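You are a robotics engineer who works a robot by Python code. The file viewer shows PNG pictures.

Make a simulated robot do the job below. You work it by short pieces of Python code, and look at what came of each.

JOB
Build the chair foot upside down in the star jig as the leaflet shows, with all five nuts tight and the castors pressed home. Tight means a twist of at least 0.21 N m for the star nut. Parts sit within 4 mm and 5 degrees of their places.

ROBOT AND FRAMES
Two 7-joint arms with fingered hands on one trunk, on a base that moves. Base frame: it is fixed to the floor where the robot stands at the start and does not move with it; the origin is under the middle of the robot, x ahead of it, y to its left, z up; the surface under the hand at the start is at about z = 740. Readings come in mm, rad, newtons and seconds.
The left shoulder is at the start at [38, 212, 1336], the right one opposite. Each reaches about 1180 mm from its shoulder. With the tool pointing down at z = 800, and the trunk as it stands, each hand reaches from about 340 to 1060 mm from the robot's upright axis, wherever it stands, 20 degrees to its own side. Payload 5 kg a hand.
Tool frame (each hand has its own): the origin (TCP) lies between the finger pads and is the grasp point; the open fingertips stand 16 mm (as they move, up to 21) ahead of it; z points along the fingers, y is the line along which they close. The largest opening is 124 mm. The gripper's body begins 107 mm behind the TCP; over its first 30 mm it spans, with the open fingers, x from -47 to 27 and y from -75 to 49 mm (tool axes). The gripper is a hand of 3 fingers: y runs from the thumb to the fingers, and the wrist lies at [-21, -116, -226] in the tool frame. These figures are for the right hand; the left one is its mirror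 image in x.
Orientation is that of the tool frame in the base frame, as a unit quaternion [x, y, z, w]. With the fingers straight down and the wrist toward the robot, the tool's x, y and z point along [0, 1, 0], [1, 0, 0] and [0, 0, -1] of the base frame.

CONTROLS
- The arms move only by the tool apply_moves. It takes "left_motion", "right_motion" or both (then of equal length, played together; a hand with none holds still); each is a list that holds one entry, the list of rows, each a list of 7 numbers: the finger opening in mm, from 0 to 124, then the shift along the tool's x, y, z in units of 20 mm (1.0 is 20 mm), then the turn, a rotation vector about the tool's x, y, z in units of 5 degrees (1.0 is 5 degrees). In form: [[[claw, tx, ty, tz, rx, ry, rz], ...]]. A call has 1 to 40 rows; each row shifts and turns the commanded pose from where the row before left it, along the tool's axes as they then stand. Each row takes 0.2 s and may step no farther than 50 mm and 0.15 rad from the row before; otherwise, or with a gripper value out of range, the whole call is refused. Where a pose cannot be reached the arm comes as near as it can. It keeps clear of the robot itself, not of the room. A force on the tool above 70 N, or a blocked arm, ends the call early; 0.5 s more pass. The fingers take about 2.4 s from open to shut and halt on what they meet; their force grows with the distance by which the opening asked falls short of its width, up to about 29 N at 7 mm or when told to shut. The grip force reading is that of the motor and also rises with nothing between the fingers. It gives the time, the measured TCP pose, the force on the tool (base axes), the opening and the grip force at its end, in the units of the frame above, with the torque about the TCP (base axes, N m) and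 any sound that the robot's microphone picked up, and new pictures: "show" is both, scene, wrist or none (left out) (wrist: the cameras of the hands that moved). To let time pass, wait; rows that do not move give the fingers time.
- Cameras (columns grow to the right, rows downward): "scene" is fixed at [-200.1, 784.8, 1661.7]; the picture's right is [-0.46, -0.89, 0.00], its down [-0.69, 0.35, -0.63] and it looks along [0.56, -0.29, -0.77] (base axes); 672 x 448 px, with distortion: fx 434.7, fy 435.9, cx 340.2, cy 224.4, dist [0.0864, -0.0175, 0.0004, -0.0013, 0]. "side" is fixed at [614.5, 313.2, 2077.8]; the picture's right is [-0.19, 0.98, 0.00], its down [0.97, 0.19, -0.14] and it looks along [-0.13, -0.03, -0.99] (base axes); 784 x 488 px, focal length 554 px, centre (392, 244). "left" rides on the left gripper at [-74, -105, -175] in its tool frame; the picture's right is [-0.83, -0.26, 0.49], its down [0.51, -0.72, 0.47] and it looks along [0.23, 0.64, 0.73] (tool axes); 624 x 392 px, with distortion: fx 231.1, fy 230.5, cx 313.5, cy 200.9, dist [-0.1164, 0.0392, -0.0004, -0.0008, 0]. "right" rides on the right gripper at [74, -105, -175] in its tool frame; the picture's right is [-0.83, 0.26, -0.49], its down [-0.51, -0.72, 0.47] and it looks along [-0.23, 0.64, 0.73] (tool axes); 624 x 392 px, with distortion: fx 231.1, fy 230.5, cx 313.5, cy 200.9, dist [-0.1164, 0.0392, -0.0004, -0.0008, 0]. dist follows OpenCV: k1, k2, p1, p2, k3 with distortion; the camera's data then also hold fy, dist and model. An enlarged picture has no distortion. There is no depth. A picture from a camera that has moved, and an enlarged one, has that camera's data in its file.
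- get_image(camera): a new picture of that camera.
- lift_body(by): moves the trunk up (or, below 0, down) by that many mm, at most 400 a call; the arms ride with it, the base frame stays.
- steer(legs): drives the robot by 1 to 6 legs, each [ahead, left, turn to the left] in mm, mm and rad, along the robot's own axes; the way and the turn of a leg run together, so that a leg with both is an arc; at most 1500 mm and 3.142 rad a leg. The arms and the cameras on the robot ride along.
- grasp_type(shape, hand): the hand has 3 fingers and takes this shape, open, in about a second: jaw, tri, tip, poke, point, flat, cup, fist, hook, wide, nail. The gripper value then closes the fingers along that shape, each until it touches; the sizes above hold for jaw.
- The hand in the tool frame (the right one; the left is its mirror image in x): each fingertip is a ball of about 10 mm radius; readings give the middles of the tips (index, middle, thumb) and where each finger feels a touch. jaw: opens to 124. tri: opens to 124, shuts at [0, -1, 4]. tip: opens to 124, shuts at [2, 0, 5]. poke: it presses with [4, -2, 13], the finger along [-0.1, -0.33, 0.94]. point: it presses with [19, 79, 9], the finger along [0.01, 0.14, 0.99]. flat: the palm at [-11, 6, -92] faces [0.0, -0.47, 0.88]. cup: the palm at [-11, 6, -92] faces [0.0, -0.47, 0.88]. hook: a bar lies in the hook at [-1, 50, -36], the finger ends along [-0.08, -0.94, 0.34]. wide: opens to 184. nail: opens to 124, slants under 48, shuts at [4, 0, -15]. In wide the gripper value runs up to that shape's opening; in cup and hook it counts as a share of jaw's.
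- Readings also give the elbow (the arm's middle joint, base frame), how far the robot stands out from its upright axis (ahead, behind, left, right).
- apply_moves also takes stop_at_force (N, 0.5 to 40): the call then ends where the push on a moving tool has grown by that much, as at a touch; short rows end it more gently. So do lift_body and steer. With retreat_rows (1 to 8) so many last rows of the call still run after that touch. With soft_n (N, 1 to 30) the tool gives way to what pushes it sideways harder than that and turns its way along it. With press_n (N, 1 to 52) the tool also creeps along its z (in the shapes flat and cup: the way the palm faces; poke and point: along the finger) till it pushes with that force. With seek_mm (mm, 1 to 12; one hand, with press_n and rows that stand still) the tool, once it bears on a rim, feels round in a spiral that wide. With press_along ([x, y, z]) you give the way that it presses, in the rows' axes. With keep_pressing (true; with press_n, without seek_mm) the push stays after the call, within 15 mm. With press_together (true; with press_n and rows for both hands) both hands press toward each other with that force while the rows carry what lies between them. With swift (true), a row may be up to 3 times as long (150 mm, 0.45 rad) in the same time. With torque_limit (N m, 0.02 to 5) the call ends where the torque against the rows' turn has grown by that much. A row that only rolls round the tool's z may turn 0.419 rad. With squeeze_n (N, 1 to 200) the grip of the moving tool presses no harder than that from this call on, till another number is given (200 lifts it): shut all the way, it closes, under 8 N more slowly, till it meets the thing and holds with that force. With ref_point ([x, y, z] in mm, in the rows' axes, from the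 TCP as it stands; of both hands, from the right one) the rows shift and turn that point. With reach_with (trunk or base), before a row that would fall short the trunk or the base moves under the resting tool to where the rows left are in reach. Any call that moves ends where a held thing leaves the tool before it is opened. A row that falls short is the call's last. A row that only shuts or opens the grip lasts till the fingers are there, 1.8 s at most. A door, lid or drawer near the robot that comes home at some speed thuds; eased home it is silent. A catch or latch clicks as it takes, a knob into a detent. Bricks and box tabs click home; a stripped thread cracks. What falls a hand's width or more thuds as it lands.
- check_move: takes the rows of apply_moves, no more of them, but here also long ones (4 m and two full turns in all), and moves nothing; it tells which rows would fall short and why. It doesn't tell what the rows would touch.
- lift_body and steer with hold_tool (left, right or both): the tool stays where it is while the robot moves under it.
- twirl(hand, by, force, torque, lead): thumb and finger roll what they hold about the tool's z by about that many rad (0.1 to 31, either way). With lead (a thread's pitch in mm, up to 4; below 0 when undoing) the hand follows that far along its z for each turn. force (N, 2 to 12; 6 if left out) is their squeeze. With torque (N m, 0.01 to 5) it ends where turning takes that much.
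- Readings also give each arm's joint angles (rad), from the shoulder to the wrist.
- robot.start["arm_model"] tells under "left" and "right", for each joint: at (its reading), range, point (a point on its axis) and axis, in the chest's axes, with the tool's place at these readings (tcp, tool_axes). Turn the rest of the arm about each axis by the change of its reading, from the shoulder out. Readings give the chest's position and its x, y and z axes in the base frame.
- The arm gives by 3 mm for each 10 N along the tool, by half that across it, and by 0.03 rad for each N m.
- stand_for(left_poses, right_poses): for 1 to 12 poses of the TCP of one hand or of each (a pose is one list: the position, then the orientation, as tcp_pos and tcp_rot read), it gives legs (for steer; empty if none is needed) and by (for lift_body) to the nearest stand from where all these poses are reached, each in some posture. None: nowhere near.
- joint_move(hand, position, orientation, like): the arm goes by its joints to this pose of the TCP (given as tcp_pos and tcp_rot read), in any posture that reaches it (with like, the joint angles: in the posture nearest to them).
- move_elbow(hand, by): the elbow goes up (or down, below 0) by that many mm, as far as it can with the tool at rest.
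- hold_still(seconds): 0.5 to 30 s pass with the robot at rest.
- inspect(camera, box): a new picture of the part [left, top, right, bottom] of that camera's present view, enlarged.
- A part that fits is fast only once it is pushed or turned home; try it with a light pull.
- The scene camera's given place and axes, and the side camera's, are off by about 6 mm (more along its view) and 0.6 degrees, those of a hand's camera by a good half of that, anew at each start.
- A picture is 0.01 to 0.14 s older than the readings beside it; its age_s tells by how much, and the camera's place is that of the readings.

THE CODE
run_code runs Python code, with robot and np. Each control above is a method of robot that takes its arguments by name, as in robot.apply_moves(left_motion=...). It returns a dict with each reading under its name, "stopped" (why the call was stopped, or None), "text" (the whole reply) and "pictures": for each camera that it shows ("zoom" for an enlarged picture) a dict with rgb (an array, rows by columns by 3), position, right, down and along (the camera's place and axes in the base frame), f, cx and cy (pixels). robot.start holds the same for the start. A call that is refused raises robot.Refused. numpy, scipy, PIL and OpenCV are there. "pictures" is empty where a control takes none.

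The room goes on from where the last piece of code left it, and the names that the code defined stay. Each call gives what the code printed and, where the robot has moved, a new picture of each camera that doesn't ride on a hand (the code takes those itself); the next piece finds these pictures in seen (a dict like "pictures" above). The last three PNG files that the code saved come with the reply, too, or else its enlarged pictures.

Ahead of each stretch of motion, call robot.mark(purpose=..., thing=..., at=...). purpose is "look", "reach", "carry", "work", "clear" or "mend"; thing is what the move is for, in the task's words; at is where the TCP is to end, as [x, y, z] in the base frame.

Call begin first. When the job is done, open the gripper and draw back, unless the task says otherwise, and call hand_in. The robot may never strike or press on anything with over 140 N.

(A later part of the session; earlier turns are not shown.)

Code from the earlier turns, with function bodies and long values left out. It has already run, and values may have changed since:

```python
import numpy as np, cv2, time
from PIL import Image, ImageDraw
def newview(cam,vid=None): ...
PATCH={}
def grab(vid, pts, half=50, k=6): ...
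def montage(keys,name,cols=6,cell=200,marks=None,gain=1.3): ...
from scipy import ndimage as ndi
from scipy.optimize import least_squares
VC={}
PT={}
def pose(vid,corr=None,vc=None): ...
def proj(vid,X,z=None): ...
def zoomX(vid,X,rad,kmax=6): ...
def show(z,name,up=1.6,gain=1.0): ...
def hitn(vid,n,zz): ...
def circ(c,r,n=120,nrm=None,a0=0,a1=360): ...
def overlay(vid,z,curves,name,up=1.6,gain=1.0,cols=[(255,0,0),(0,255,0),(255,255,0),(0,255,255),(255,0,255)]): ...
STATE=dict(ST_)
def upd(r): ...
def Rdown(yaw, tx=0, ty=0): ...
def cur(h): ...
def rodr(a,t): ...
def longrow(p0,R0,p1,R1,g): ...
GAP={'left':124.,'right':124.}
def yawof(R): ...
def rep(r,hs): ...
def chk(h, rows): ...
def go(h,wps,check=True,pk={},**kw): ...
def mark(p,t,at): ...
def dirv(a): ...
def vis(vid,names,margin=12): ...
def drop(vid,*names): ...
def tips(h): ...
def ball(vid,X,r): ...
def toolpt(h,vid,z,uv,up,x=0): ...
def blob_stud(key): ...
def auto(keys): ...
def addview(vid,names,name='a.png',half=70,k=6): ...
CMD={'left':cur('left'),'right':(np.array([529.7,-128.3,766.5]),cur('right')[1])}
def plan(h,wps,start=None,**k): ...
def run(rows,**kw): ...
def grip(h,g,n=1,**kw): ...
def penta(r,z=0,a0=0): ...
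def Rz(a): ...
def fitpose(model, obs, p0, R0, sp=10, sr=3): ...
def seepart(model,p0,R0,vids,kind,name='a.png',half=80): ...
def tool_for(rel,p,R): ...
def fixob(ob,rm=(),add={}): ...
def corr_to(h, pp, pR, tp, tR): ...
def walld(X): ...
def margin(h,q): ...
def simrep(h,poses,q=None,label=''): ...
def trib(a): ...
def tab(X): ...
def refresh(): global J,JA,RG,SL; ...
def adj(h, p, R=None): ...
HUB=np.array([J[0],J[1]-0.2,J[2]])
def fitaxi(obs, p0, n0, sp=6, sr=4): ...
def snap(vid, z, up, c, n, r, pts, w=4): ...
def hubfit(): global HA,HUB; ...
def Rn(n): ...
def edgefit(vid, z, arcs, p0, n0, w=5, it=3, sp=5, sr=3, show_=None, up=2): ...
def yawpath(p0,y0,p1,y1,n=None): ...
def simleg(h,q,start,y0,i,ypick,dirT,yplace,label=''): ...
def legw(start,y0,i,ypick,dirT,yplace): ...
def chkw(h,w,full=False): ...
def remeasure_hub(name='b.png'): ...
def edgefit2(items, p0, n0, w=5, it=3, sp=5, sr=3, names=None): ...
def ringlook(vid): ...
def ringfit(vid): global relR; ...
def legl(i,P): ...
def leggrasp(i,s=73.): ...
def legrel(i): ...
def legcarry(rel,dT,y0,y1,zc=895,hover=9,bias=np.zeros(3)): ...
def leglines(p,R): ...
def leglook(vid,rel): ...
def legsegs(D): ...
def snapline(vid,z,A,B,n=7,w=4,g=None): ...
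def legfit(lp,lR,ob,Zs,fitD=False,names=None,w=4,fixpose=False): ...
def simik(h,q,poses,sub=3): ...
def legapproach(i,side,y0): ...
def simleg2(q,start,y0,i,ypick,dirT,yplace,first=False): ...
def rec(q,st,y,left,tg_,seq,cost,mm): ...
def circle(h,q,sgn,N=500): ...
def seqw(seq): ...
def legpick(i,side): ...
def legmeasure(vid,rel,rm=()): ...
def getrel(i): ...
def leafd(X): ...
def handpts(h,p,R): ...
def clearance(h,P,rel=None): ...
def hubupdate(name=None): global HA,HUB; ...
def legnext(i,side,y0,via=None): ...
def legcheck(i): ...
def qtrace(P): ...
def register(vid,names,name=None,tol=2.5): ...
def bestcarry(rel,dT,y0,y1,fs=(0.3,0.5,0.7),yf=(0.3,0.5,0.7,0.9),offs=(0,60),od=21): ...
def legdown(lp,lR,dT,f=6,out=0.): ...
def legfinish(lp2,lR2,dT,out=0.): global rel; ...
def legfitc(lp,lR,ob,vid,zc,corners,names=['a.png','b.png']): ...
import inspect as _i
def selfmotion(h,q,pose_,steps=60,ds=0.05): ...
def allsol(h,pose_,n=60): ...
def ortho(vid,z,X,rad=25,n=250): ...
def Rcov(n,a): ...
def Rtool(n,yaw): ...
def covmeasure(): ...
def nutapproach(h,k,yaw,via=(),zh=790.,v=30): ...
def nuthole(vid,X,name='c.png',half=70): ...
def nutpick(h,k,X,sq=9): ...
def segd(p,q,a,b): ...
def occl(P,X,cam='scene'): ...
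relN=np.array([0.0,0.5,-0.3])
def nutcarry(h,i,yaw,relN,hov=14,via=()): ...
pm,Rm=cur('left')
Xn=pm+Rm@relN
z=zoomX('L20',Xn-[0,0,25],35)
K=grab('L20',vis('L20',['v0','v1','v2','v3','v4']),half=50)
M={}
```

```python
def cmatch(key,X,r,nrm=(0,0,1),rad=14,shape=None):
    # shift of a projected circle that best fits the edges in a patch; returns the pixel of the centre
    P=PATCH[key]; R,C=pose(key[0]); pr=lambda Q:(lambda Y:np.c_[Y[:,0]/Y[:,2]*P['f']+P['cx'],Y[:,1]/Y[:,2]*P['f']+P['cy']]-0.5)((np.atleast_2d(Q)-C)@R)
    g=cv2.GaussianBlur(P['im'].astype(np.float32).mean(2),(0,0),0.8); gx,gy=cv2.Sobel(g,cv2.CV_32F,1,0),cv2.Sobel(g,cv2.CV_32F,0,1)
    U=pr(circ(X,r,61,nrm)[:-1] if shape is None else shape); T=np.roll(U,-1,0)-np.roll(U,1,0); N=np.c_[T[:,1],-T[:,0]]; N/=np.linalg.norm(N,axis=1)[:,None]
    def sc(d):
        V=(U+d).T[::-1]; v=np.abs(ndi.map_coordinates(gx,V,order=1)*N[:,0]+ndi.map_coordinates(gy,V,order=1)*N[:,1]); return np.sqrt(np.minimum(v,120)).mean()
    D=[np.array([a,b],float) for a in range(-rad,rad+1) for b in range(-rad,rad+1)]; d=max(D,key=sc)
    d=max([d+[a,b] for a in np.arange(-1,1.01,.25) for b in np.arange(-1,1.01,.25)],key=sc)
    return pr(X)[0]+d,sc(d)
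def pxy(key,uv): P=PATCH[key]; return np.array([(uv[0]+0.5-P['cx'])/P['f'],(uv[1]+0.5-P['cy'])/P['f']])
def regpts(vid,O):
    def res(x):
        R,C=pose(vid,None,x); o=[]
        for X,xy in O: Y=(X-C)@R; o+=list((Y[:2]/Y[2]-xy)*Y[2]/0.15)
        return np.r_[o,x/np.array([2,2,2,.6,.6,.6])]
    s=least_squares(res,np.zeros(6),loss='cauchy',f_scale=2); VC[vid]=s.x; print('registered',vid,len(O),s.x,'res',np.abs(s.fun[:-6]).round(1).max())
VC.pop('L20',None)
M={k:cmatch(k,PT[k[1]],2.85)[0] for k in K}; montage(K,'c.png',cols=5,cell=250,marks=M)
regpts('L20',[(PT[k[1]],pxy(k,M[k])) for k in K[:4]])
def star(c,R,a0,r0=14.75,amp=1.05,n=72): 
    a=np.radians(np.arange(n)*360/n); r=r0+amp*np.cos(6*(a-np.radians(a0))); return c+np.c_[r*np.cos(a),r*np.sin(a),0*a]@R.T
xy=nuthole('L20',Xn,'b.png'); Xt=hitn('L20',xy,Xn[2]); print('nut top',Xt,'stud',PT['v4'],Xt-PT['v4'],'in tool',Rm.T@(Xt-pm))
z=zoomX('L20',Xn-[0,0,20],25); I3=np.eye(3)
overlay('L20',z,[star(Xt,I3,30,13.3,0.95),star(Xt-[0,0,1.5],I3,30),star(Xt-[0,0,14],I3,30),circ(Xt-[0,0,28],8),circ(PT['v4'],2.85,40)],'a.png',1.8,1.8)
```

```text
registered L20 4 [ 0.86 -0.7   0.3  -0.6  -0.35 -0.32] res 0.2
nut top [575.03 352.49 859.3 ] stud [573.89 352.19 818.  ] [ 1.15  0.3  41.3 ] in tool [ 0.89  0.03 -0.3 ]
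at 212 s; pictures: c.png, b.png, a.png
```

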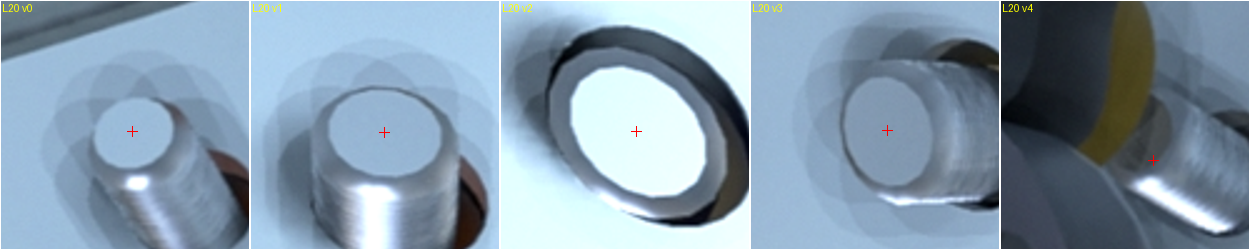

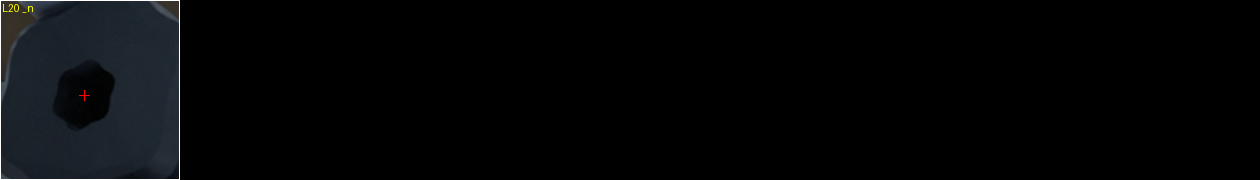

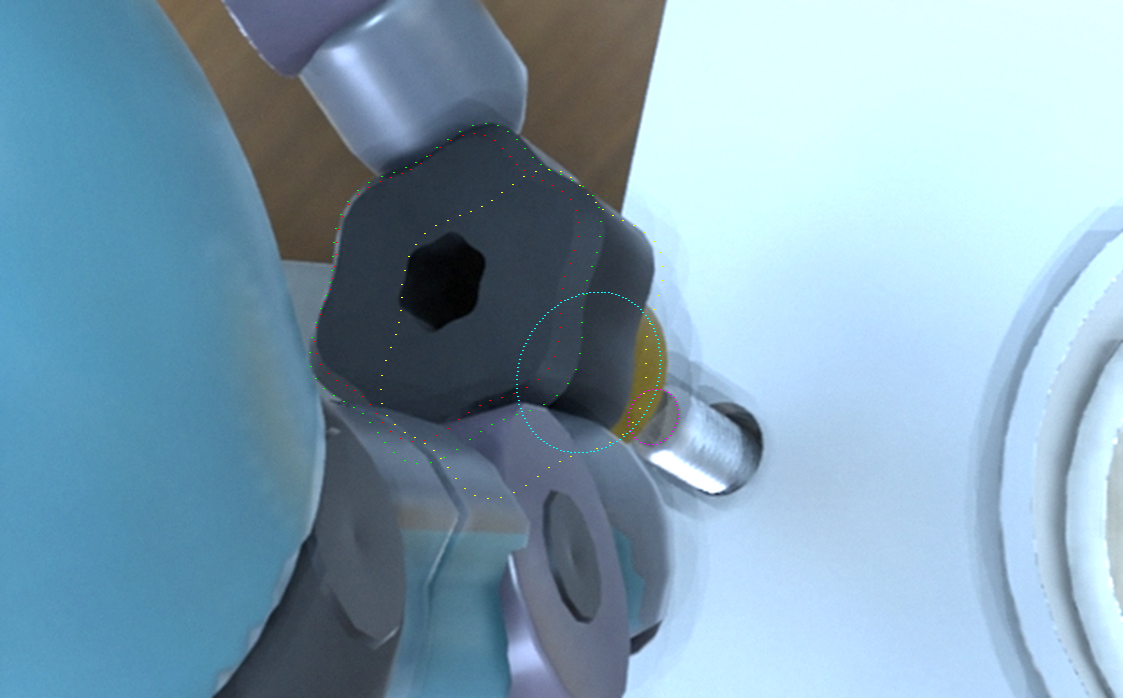

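```python
def nutdown(h,i,Xt,depth=8,f=2.5):
    pm,Rm=cur(h); rn=Rm.T@(Xt-pm); S=PT['v%d'%i]; d=np.r_[(S-Xt)[:2],818+28+3-Xt[2]]
    mark('carry','star nut',pm+d-[0,0,6]); a=CMD[h][0]+d
    r=go(h,[(a,None,None)],pk=dict(v=8,acc=0.5))
    pm,Rm=cur(h); X=pm+Rm@rn; e=np.r_[(S-X)[:2],0]; print('left over',e,'bottom z',X[2]-28)
    a=CMD[h][0]+e*0.7; dz=X[2]-28-818+depth
    r=go(h,[(a-[0,0,1.5],None,None,1.0),(a-[0,0,dz],None,None)],pk=dict(v=2.0,acc=1.0),stop_at_force=f)
    pm,Rm=cur(h); X=pm+Rm@rn; print('nut top',X,'bottom z',X[2]-28,'offset',(X-S)[:2]); return r,X
r,X=nutdown('left',4,Xt)
newview('left','L21'); VC['L21']=VC['L20']
z=zoomX('L21',X-[0,0,20],25); Xs=np.r_[PT['v4'][:2],X[2]]
overlay('L21',z,[star(Xs-[0,0,1.5],I3,30),circ(Xs-[0,0,28],8.4),circ(PT['v4']-[0,0,14],4,40)],'a.png',1.8,1.6)
```

```text
left t 213.3 p [573.  352.1 849. ] yaw -0.16 z [-0.08  0.08] F [-0.2, 0.5, -0.6] T [0.02, -0.01, 0.03] gap 26.1 grip 8.7 q [ 1.59  1.29 -1.91  2.1   0.47 -0.82  1.33] el [193.4, 661.4, 1283.6]
  | left_touch: [[-1.1, 16.9, 4.9], -, [-0.5, -16.1, 3.9]] | left joints allow a turn about the tool's z of: [0.524, -2.094]
left over [ 0.85 -0.8   0.  ] bottom z 821.3006060806804
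left t 214.9 p [574.2 350.6 837.8] yaw -0.16 z [0.08 0.08] F [-0.7, 0.5, -0.3] T [0.02, 0.01, -0.01] gap 26.1 grip 9.0 q [ 1.61  1.28 -1.95  2.09  0.44 -0.81  1.36] el [202.3, 661.3, 1280.9]
  | left_touch: [[-0.5, 15.2, 5.2], -, [0.5, -16.9, 4.3]] | left joints allow a turn about the tool's z of: [0.524, -2.094]
nut top [574.24 351.49 838.1 ] bottom z 810.1007083155832 offset [ 0.35 -0.7 ]
at 215 s; pictures: scene, side, a.png
```

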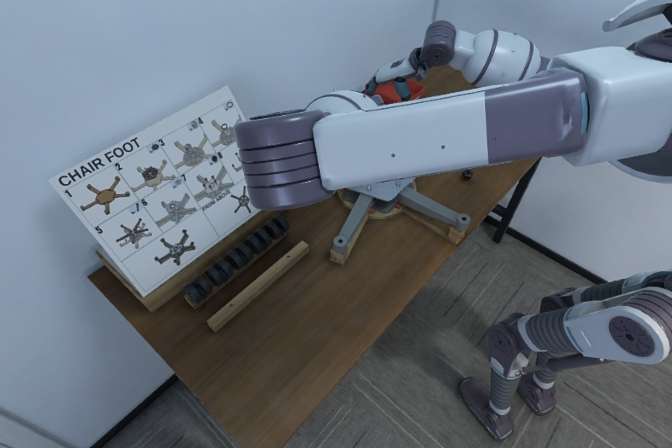

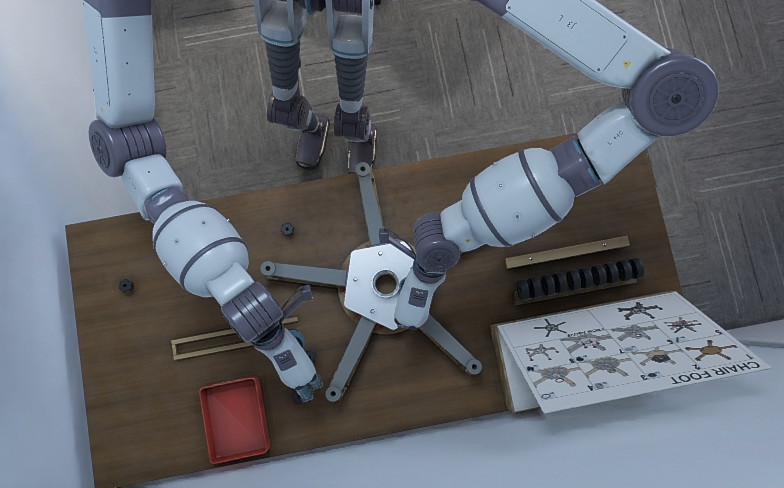

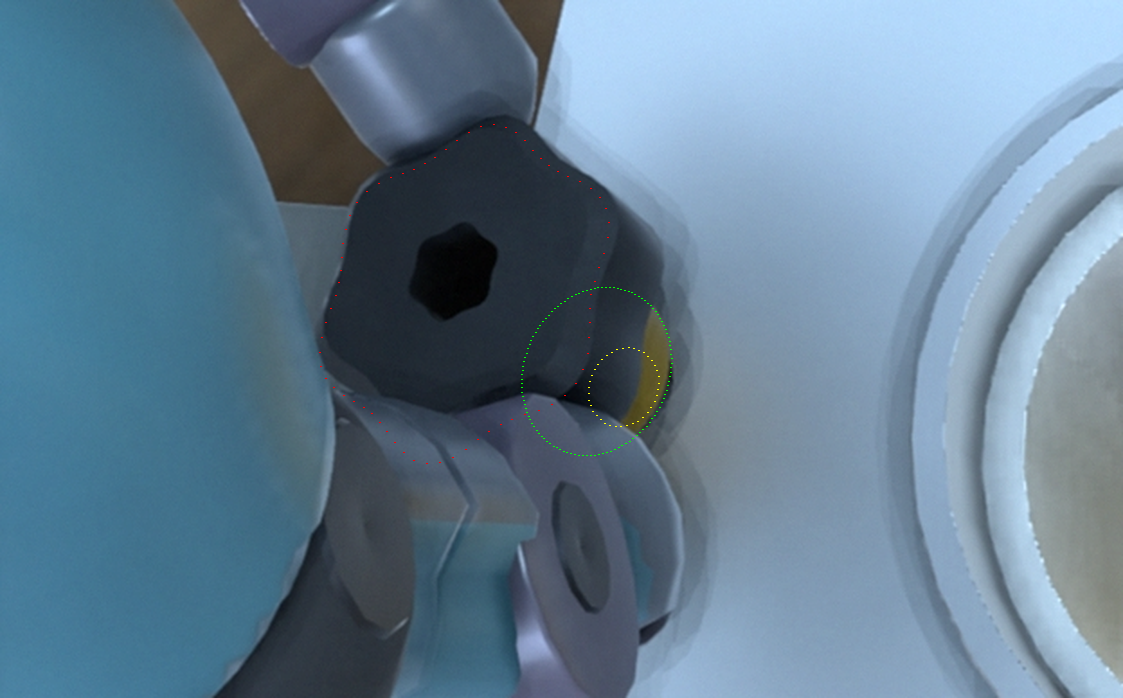

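```python
pm,Rm=cur('left'); rn=Rm.T@(X-pm); a=CMD['left'][0]+[-0.3,0.5,-7]
mark('carry','star nut',pm-[0,0,4])
r=go('left',[(a,None,None)],pk=dict(v=1.4,acc=1.0),stop_at_force=2.5)
pm,Rm=cur('left'); X=pm+Rm@rn; print('nut top',X,'bottom z',X[2]-28,'offset',(X-PT['v4'])[:2]); print(r['text'][-600:])
newview('left','L22'); VC['L22']=VC['L20']
z=zoomX('L22',X-[0,0,20],25); Xs=np.r_[PT['v4'][:2],X[2]]
overlay('L22',z,[star(Xs-[0,0,1.5],I3,30),circ(Xs-[0,0,28],8.4),circ(PT['v4']-[0,0,14],4,40)],'a.png',1.8,1.6)
```

```text
STOPPED: stopped in row 3 (left hand): the force on the tool changed by as much as was asked; the commanded pose now lies on the row's line, as far along as the tool got
left t 216.1 p [574.  351.7 835.5] yaw -0.00 z [0.08 0.08] F [0.1, 1.5, -1.8] T [0.04, -0.04, -0.01] gap 25.6 grip 9.0 q [ 1.61  1.28 -1.95  2.09  0.44 -0.81  1.37] el [197.5, 660.8, 1279.5]
  | left_touch: [[-0.2, 16.3, 4.8], -, [0.9, -16.3, 2.7]] | left joints allow a turn about the tool's z of: [0.524, -2.094] | stopped in row 3 (left hand): the force on the tool changed by as much as was asked; the commanded pose now lies on the row's line, as far along as the tool got
nut top [574.03 352.59 835.8 ] bottom z 807.8007066126904 offset [0.15 0.4 ]
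0.1, -50.5, 3.7]]
right_joint angles: [1.007, 0.175, -0.937, 1.506, 0.449, -1.21, 0.372]
right_elbow: [368.3, -263.7, 990.1]
left joints allow a turn about the tool's z of: [0.524, -2.094]
trunk travel left (down, up): [-519.0, 44.0]
robot x, y, heading: [-0.3, 0.7, -0.002]
stands out: [821.0, 260.0, 747.0, 355.0]
chest position: [19.2, 0.7, 1341.2]
chest axes: [[0.9596, 0.0, -0.2814], [-0.0001, 1.0, -0.0003], [0.2814, 0.0003, 0.9596]]
stopped in row 3 (left hand): the force on the tool changed by as much as was asked; the commanded pose now lies on the row's line, as far along as the tool got
at 216 s; pictures: scene, side, a.png
```

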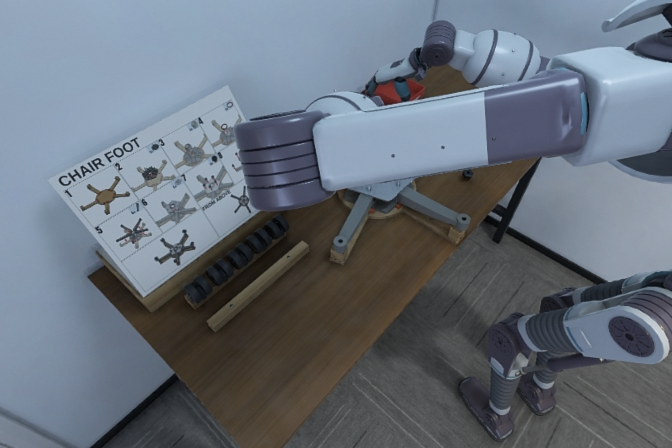

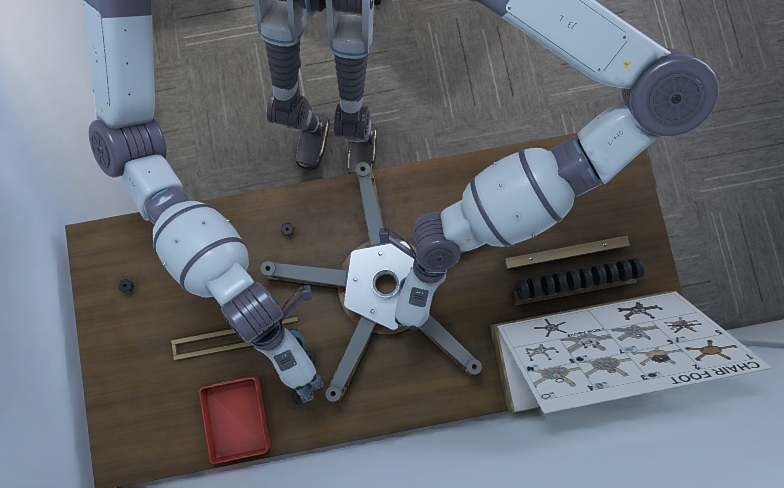

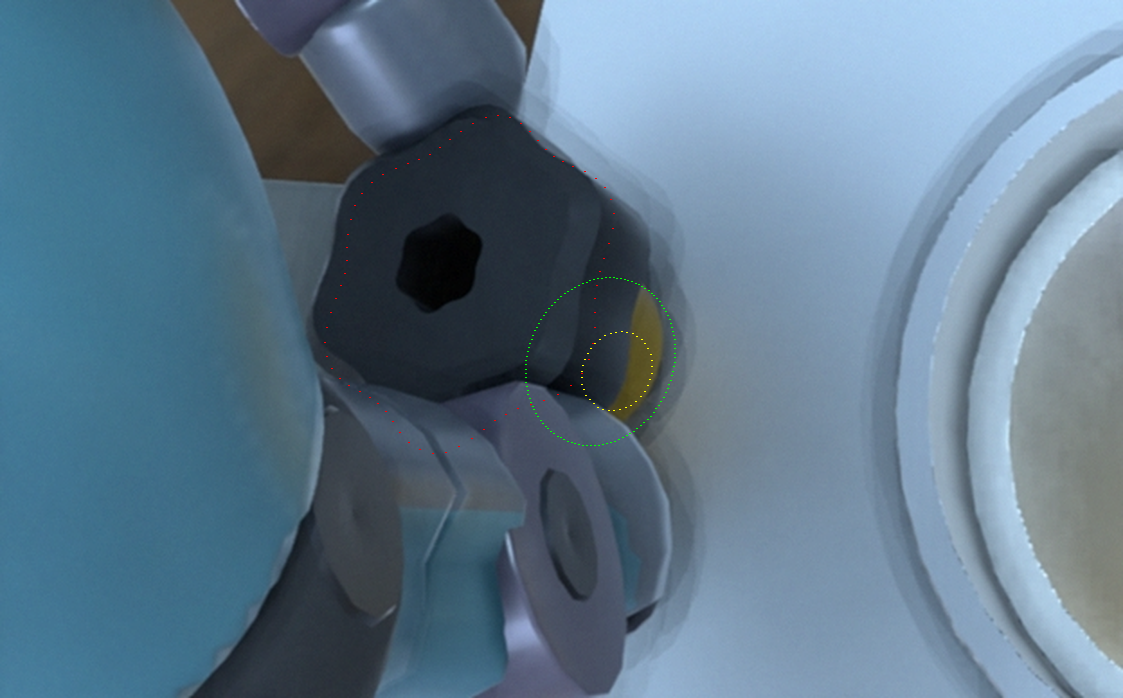

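```python
def regstuds(vid,names,name=None,zs=None):
    VC.pop(vid,None); K=grab(vid,vis(vid,names),half=50); M={k:cmatch(k,PT[k[1]],2.85,rad=12) for k in K}
    if name: montage(K,name,cols=5,cell=200,marks={k:v[0] for k,v in M.items()})
    regpts(vid,[(PT[k[1]],pxy(k,M[k][0])) for k in K])
def nutz(vid,i,X,name='b.png'):
    xy=nuthole(vid,X,name); S=PT['v%d'%i]; A,B=hitn(vid,xy,830.),hitn(vid,xy,840.); u=(B-A)[:2]; t=(S-A)[:2]@u/(u@u); P=A+(B-A)*t
    print('nut top z %.2f, sideways %.2f'%(P[2],np.cross(u/np.linalg.norm(u),(P-S)[:2]))); return P
regstuds('L22',['v0','v1','v2','v3'],'c.png'); P=nutz('L22',4,X)
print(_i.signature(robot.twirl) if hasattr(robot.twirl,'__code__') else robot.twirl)
```

```text
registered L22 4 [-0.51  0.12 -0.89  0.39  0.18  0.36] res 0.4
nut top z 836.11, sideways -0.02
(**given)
at 216 s; pictures: c.png, b.png
```

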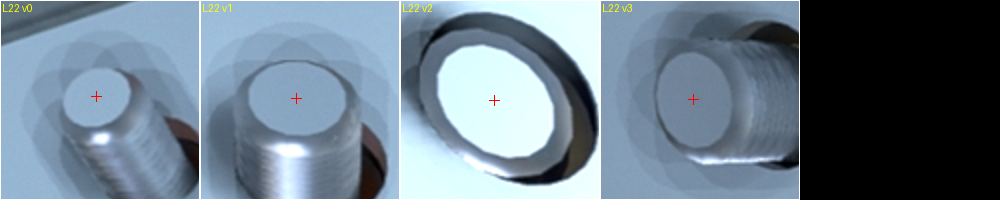

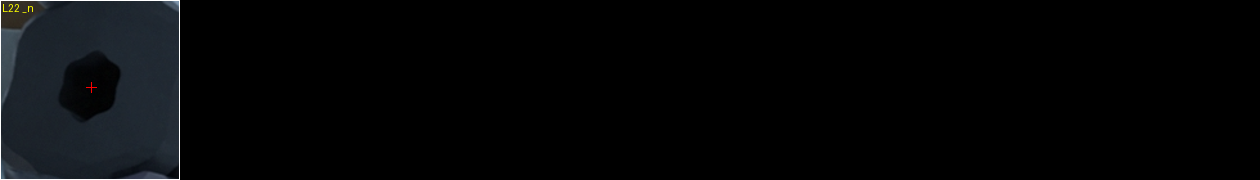

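```python
pm,Rm=cur('left'); mark('work','star nut',pm-[0,0,4])
r=upd(robot.twirl(hand='left',by=31,force=9,torque=0.30,lead=1.25)); rep(r,['left']); print(r['text'])
CMD['left']=cur('left'); GAP['left']=r['left_finger_gap']
newview('left','L23'); regstuds('L23',['v0','v1','v2','v3']); P=nutz('L23',4,np.r_[PT['v4'][:2],833])
show(zoomX('L23',P-[0,0,20],25),'a.png',1.8,1.6)
```

```text
left t 275.4 p [572.9 351.6 832.5] yaw -0.16 z [0.08 0.08] F [-0.1, 0.9, -0.6] T [0.01, 0.02, -0.01] gap 27.8 grip 0.0 q [ 1.6   1.27 -1.95  2.08  0.43 -0.8   1.37] el [199.1, 659.5, 1278.9]
  | fingers rolled: 21.276 | strokes: 30
t: 275.4
left_tcp_pos: [572.9, 351.6, 832.5]
left_tcp_rot: [0.708, 0.706, 0.001, 0.0]
left_wrist_force: [-0.1, 0.9, -0.6]
left_torque: [0.01, 0.02, -0.01]
left_finger_gap: 27.8
left_grip_force: 0.0
left_shape: tip
left_fingertips: [[-8.5, 25.7, 5.9], [12.5, -4.1, -61.0], [7.1, -27.0, 3.7]]
left_joint angles: [1.6, 1.272, -1.95, 2.082, 0.431, -0.803, 1.372]
left_elbow: [199.1, 659.5, 1278.9]
right_tcp_pos: [731.6, 149.4, 843.2]
right_tcp_rot: [0.478, 0.879, -0.002, 0.001]
right_wrist_force: [-0.2, -0.2, -1.1]
right_torque: [0.0, 0.01, -0.01]
right_finger_gap: 79.7
right_grip_force: 0.1
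right_shape: jaw
right_fingertips: [[8.0, 49.0, 5.9], [-16.4, 49.1, 4.8], [-0.1, -50.5, 3.7]]
right_joint angles: [1.007, 0.175, -0.937, 1.506, 0.449, -1.21, 0.372]
right_elbow: [368.3, -263.7, 990.1]
trunk travel left (down, up): [-519.0, 44.0]
robot x, y, heading: [-0.3, 0.7, -0.002]
stands out: [821.0, 260.0, 746.0, 355.0]
chest position: [18.9, 0.3, 1341.2]
chest axes: [[0.9597, 0.0, -0.2812], [0.0, 1.0, 0.0], [0.2812, 0.0, 0.9597]]
fingers rolled: 21.276
strokes: 30
registered L23 4 [ 0.65  0.78 -0.76  1.4   0.21  0.07] res 10.4
nut top z 831.36, sideways 0.86
at 275 s; pictures: scene, side, b.png, a.png
```

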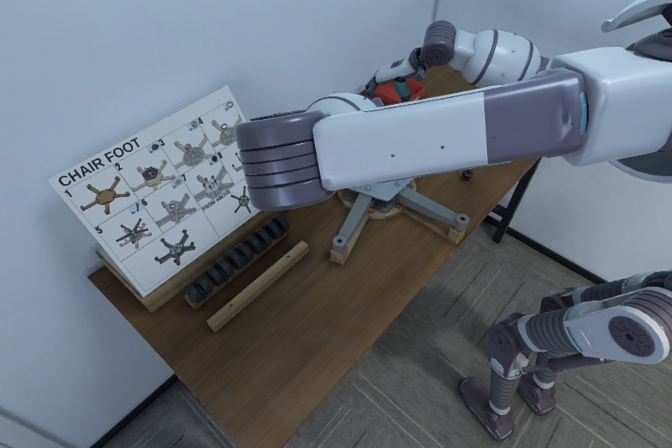

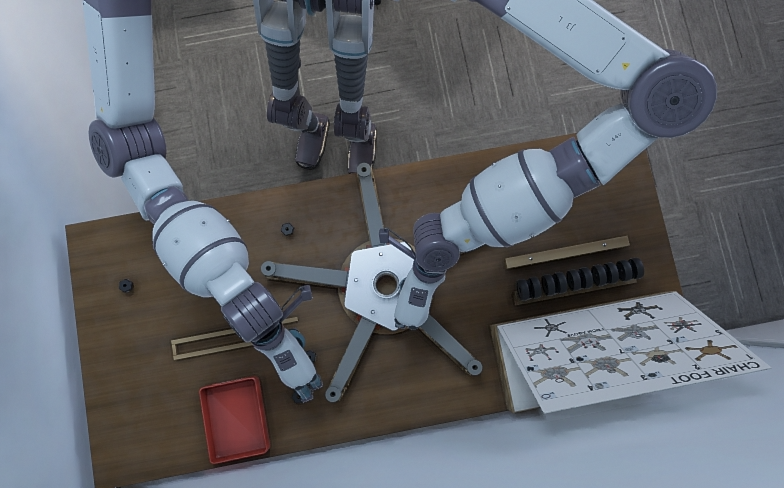

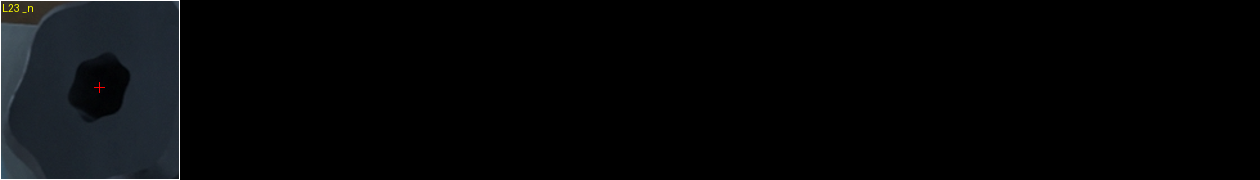

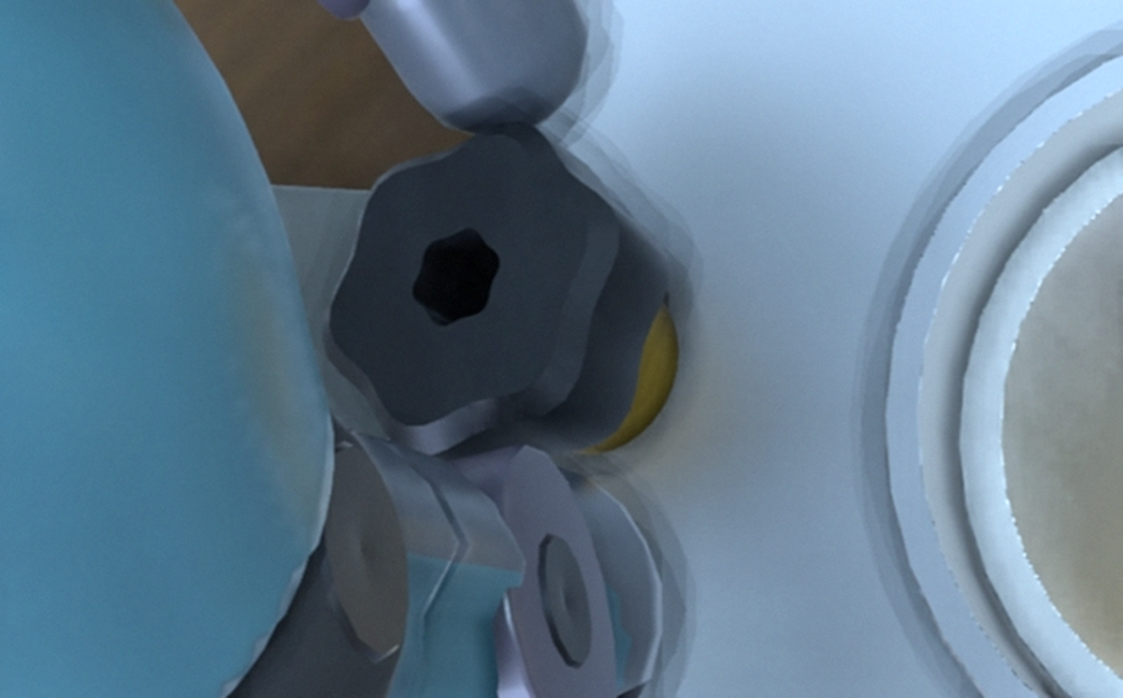

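```python
def hubup2(names,name='c.png',rad=14):
    global HUB,HA
    K=grab('side',vis('side',names),half=32); M={k:cmatch(k,PT[k[1]],2.85,rad=rad) for k in K}; montage(K,name,cols=5,cell=200,marks={k:v[0] for k,v in M.items()},gain=1.0)
    V={int(k[1][1]):hitn('side',pxy(k,M[k][0]),818.) for k in K}
    s=least_squares(lambda x:np.concatenate([(np.r_[x[:2],0]+70.04*dirv(x[2]-72-72*i)-V[i])[:2] for i in V]),[*HUB[:2],HA])
    print('hub',s.x,'res',np.abs(s.fun).max().round(2),'was',HUB,HA)
    if np.abs(s.fun).max()<0.3:
        HUB=np.r_[s.x[:2],752.]; HA=s.x[2]
        for i in range(5): PT['v%d'%i]=HUB+70.04*dirv(HA-72-72*i)+[0,0,66]
newview('side'); hubup2(['v0','v1','v2'])
regstuds('L23',['v0','v1','v2','v3'],'a.png'); P=nutz('L23',4,np.r_[PT['v4'][:2],833])
pm,Rm=cur('left'); print(Rm.T@(P-pm))
```

```text
hub [537.62 294.25  57.  ] res 0.12 was [536.   293.28 752.  ] 57.25075589339764
registered L23 4 [ 1.01  0.28 -0.24 -0.04 -0.48 -0.94] res 0.4
nut top z 831.40, sideways -0.00
[1.4  2.86 1.1 ]
at 275 s; pictures: c.png, a.png, b.png
```

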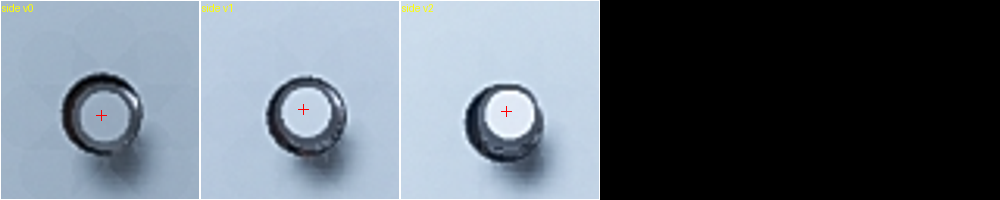

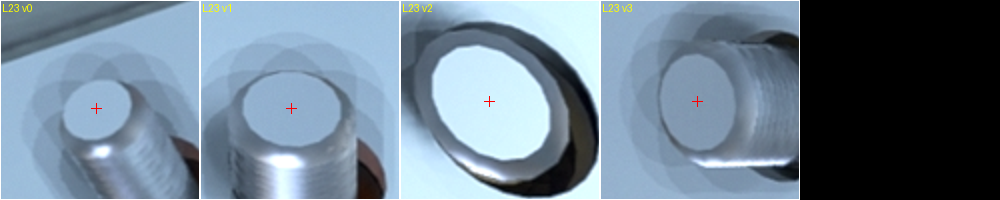

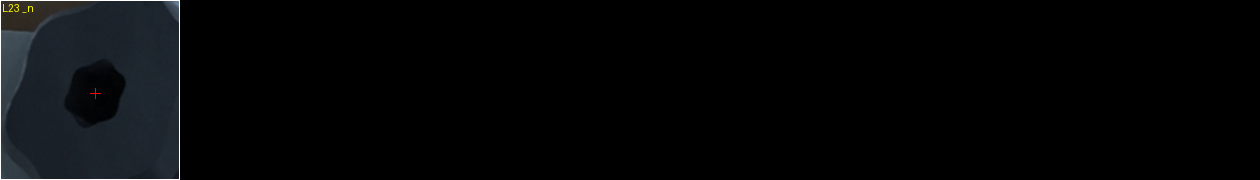

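```python
pm,Rm=cur('left'); d=Rm@np.array([1.2,2.4,0.8]); mark('work','star nut',pm+d)
r=run({'left':[[GAP['left'],*(Rm.T@d/20),0,0,0]]})
r=upd(robot.twirl(hand='left',by=5,force=12,torque=0.30,lead=1.25)); rep(r,['left']); print(r['text'][-400:])
CMD['left']=cur('left'); GAP['left']=r['left_finger_gap']; print(STATE['left_fingertips'])
newview('side'); hubup2(['v0','v1','v2'])
newview('left','L24'); regstuds('L24',['v0','v1','v2','v3']); P=nutz('L24',4,np.r_[PT['v4'][:2],832])
show(zoomX('L24',P-[0,0,20],25),'a.png',1.8,1.6)
```

```text
left t 276.2 p [575.3 351.7 832.3] yaw -0.16 z [0.08 0.08] F [-0.2, -0.9, -0.7] T [0.01, 0.01, 0.01] gap 29.5 grip 6.8 q [ 1.6   1.27 -1.95  2.08  0.44 -0.8   1.37] el [204.8, 656.1, 1279.2]
  | left_touch: [[-1.1, 14.8, 5.0], -, [3.0, -16.4, 2.4]] | left joints allow a turn about the tool's z of: [0.524, -2.094]
STOPPED: it turns too hard, or the strokes slip, at about 0.17 N m
left t 342.5 p [571.8 336.9 834.9] yaw 19.79 z [-0.39 -0.15] F [-2.0, 5.6, 0.9] T [0.08, 0.02, -0.23] gap 47.2 grip 0.1 q [ 1.43  1.2  -1.75  2.12  0.41 -1.14  1.66] el [218.8, 648.8, 1246.0]
  | left_touch: [-, -, [-1.0, -40.5, 15.4]] | fingers rolled: 4.957 | strokes: 12 | stopped: it turns too hard, or the strokes slip, at about 0.17 N m
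8, 0.372]
right_elbow: [368.3, -263.7, 990.1]
trunk travel left (down, up): [-520.0, 43.0]
robot x, y, heading: [-0.3, 0.7, -0.002]
stands out: [821.0, 260.0, 730.0, 355.0]
chest position: [18.2, 0.2, 1341.0]
chest axes: [[0.9603, 0.0001, -0.2791], [-0.0002, 1.0, -0.0005], [0.2791, 0.0005, 0.9603]]
fingers rolled: 4.957
strokes: 12
stopped: it turns too hard, or the strokes slip, at about 0.17 N m
[[0.5, 34.4, 5.4], [12.0, -4.5, -56.6], [3.5, -34.8, 3.0]]
hub [537.01 292.68  56.4 ] res 4.72 was [537.62 294.25 752.  ] 56.99859733850535
registered L24 3 [ 1.18 -0.5   8.11 -0.59 -0.02 -0.09] res 0.8
nut top z 831.62, sideways 0.11
at 342 s; pictures: scene, side, c.png, b.png, a.png
```

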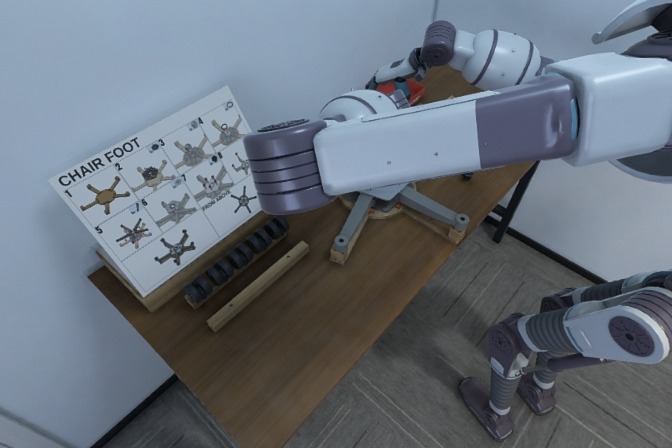

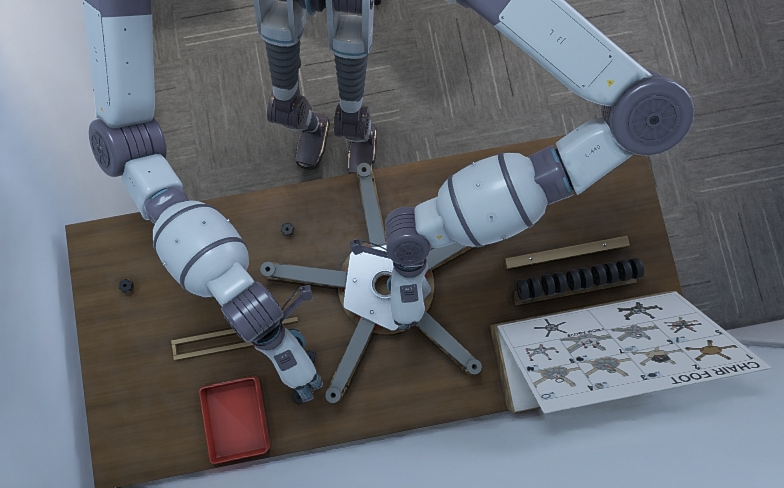

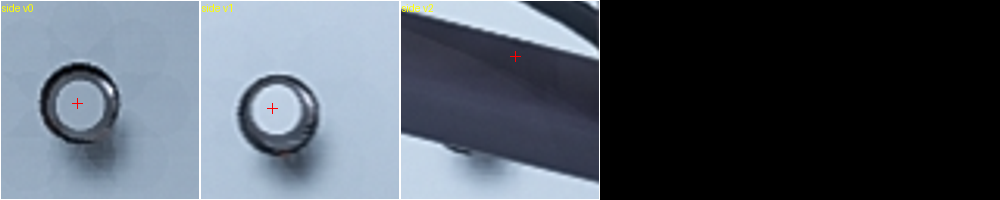

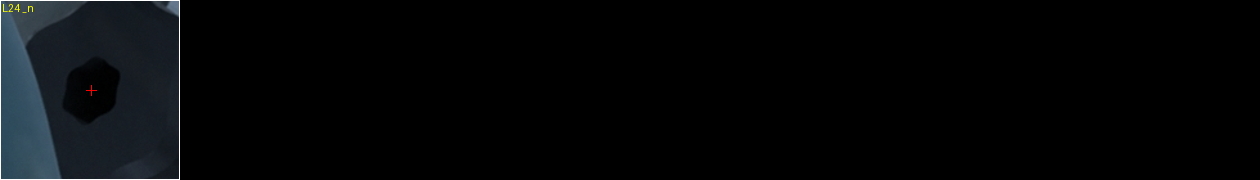

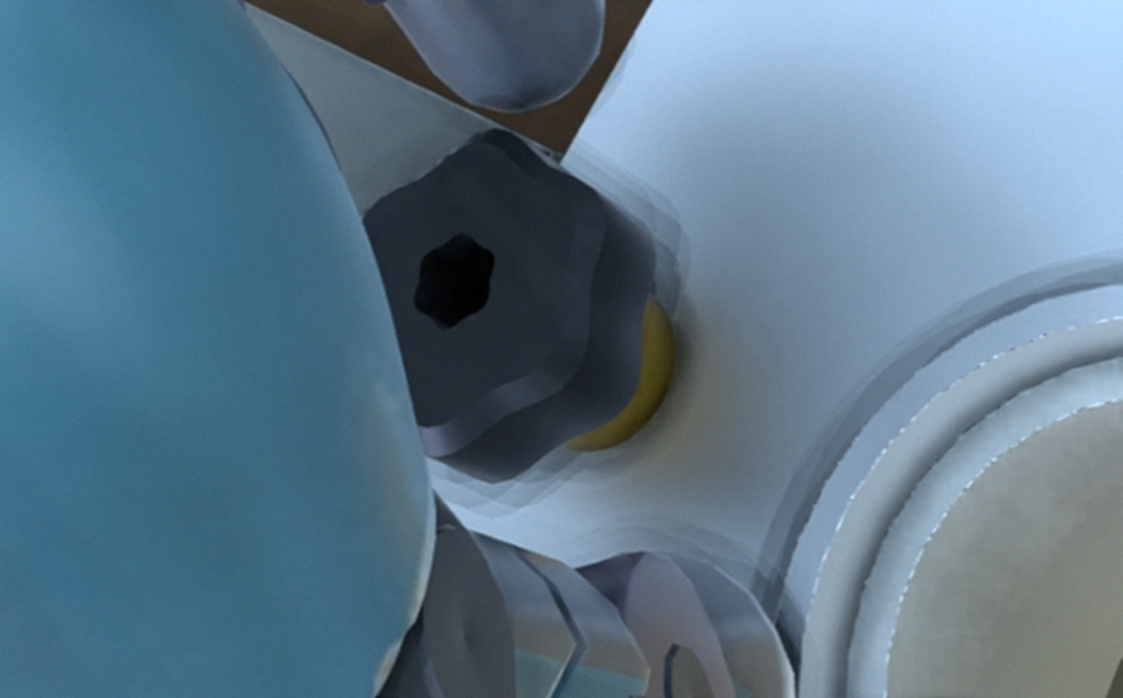

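```python
hubup2(['v0','v1'],rad=16)
pm,Rm=cur('left'); S=PT['v4']; t=np.r_[S[:2],856]; mark('mend','star nut',t)
r=go('left',[(pm+[1,5,9],None,48,6),(t,Rdown(5),50)],pk=dict(v=14,acc=0.5))
r=upd(robot.grasp_type(shape='tri',hand='left')); GAP['left']=124; rep(r,['left']); print(STATE['left_fingertips'])
newview('side'); hubup2(['v0','v1','v2'],rad=16)
newview('left','L25'); regstuds('L25',['v0','v1','v2','v3']); P=nutz('L25',4,np.r_[PT['v4'][:2],831.5])
z=zoomX('L25',P-[0,0,10],25); Image.fromarray(np.clip(ortho('L25',z,P,25,500)*1.8,0,255).astype(np.uint8)).save('a.png')
```

```text
hub [538.43 291.09  57.63] res 0.02 was [537.62 294.25 752.  ] 56.99859733850535
left t 343.6 p [577.3 348.2 857.1] yaw 5.11 z [-0.32 -0.01] F [1.1, 0.2, -0.4] T [0.02, 0.02, -0.01] gap 48.8 grip 0.1 q [ 1.5   1.28 -1.78  2.12  0.48 -0.92  1.38] el [196.7, 658.5, 1270.7]
  | left joints allow a turn about the tool's z of: [0.698, -1.92]
left t 344.5 p [577.2 348.2 857. ] yaw 5.11 z [-0.24 -0.09] F [0.5, -0.1, -0.4] T [0.03, -0.01, -0.02] gap 116.5 grip 0.1 q [ 1.5   1.28 -1.78  2.12  0.48 -0.92  1.38] el [194.9, 659.8, 1267.0]
[[-11.8, 71.1, 3.4], [12.9, 64.7, 5.3], [0.4, -71.0, 3.5]]
hub [538.45 291.25  57.56] res 0.06 was [538.43 291.09 752.  ] 57.63056465473507
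registered L25 4 [-0.38 -0.15 -0.67 -0.03 -0.21 -0.6 ] res 0.5
nut top z 831.59, sideways -0.08
at 345 s; pictures: scene, side, c.png, b.png, a.png
```

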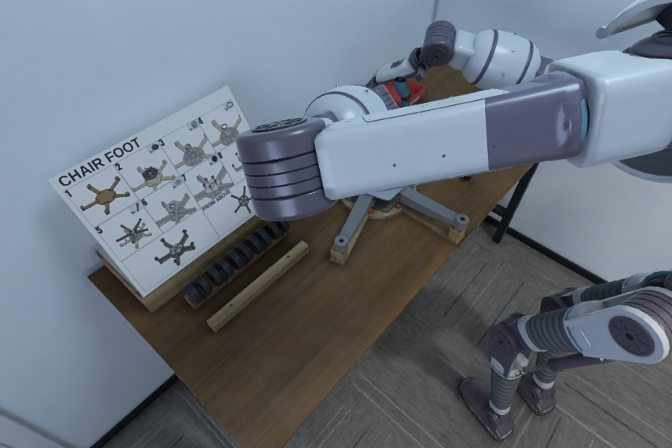

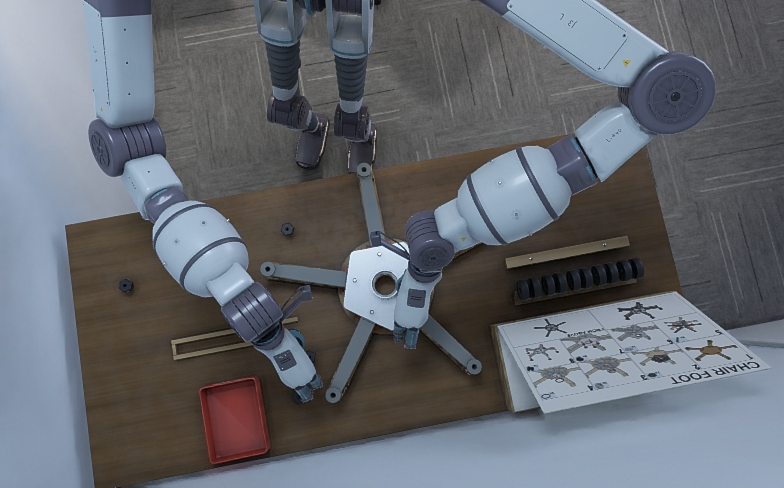

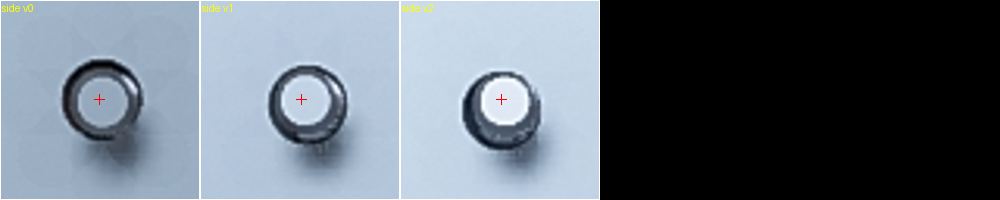

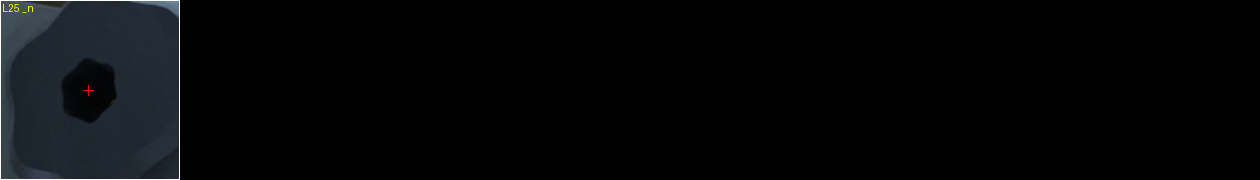

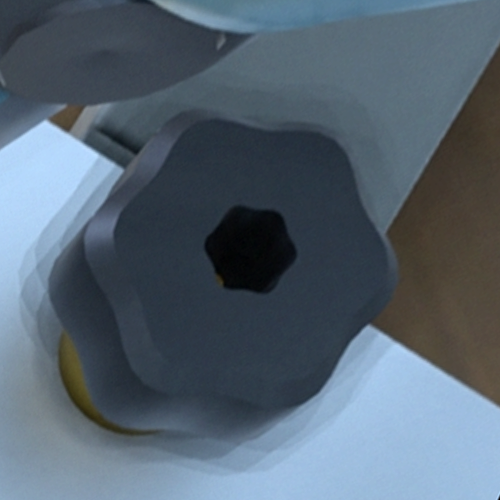

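```python
pm,Rm=cur('left'); S=PT['v4']; off=CMD['left'][0]-pm; Rg=Rdown(8); t=np.r_[S[:2],846]+off*[1,1,1]
mark('reach','star nut',np.r_[S[:2],829.5])
r=go('left',[(t,Rg,44)],pk=dict(v=10,acc=0.6)); T=np.array(STATE['left_fingertips']); print(T)
pm,Rm=cur('left'); print('nut in tool',Rm.T@(np.r_[S[:2],831.5]-pm))
newview('left','L26'); regstuds('L26',['v0','v1','v2','v3']); z=zoomX('L26',P,35)
overlay('L26',z,[np.array([t]) for t in tips('left')],'a.png',1.8,1.5)
```

```text
left t 346.9 p [577.2 349.8 845.7] yaw 7.86 z [-0.23 -0.26] F [0.1, 0.1, -0.4] T [-0.01, -0.01, 0.02] gap 47.0 grip 3.4 q [ 1.47  1.27 -1.78  2.11  0.45 -0.95  1.45] el [199.9, 658.2, 1261.9]
  | left joints allow a turn about the tool's z of: [0.698, -1.92]
[[-12.2  33.    5.4]
 [ 11.9  31.4   5.3]
 [ -0.3 -33.5   3. ]]
nut in tool [ 0.77 -1.03 14.2 ]
registered L26 4 [ 0.65 -0.6  -0.66 -0.1  -0.35  0.2 ] res 0.1
at 347 s; pictures: scene, side, a.png
```

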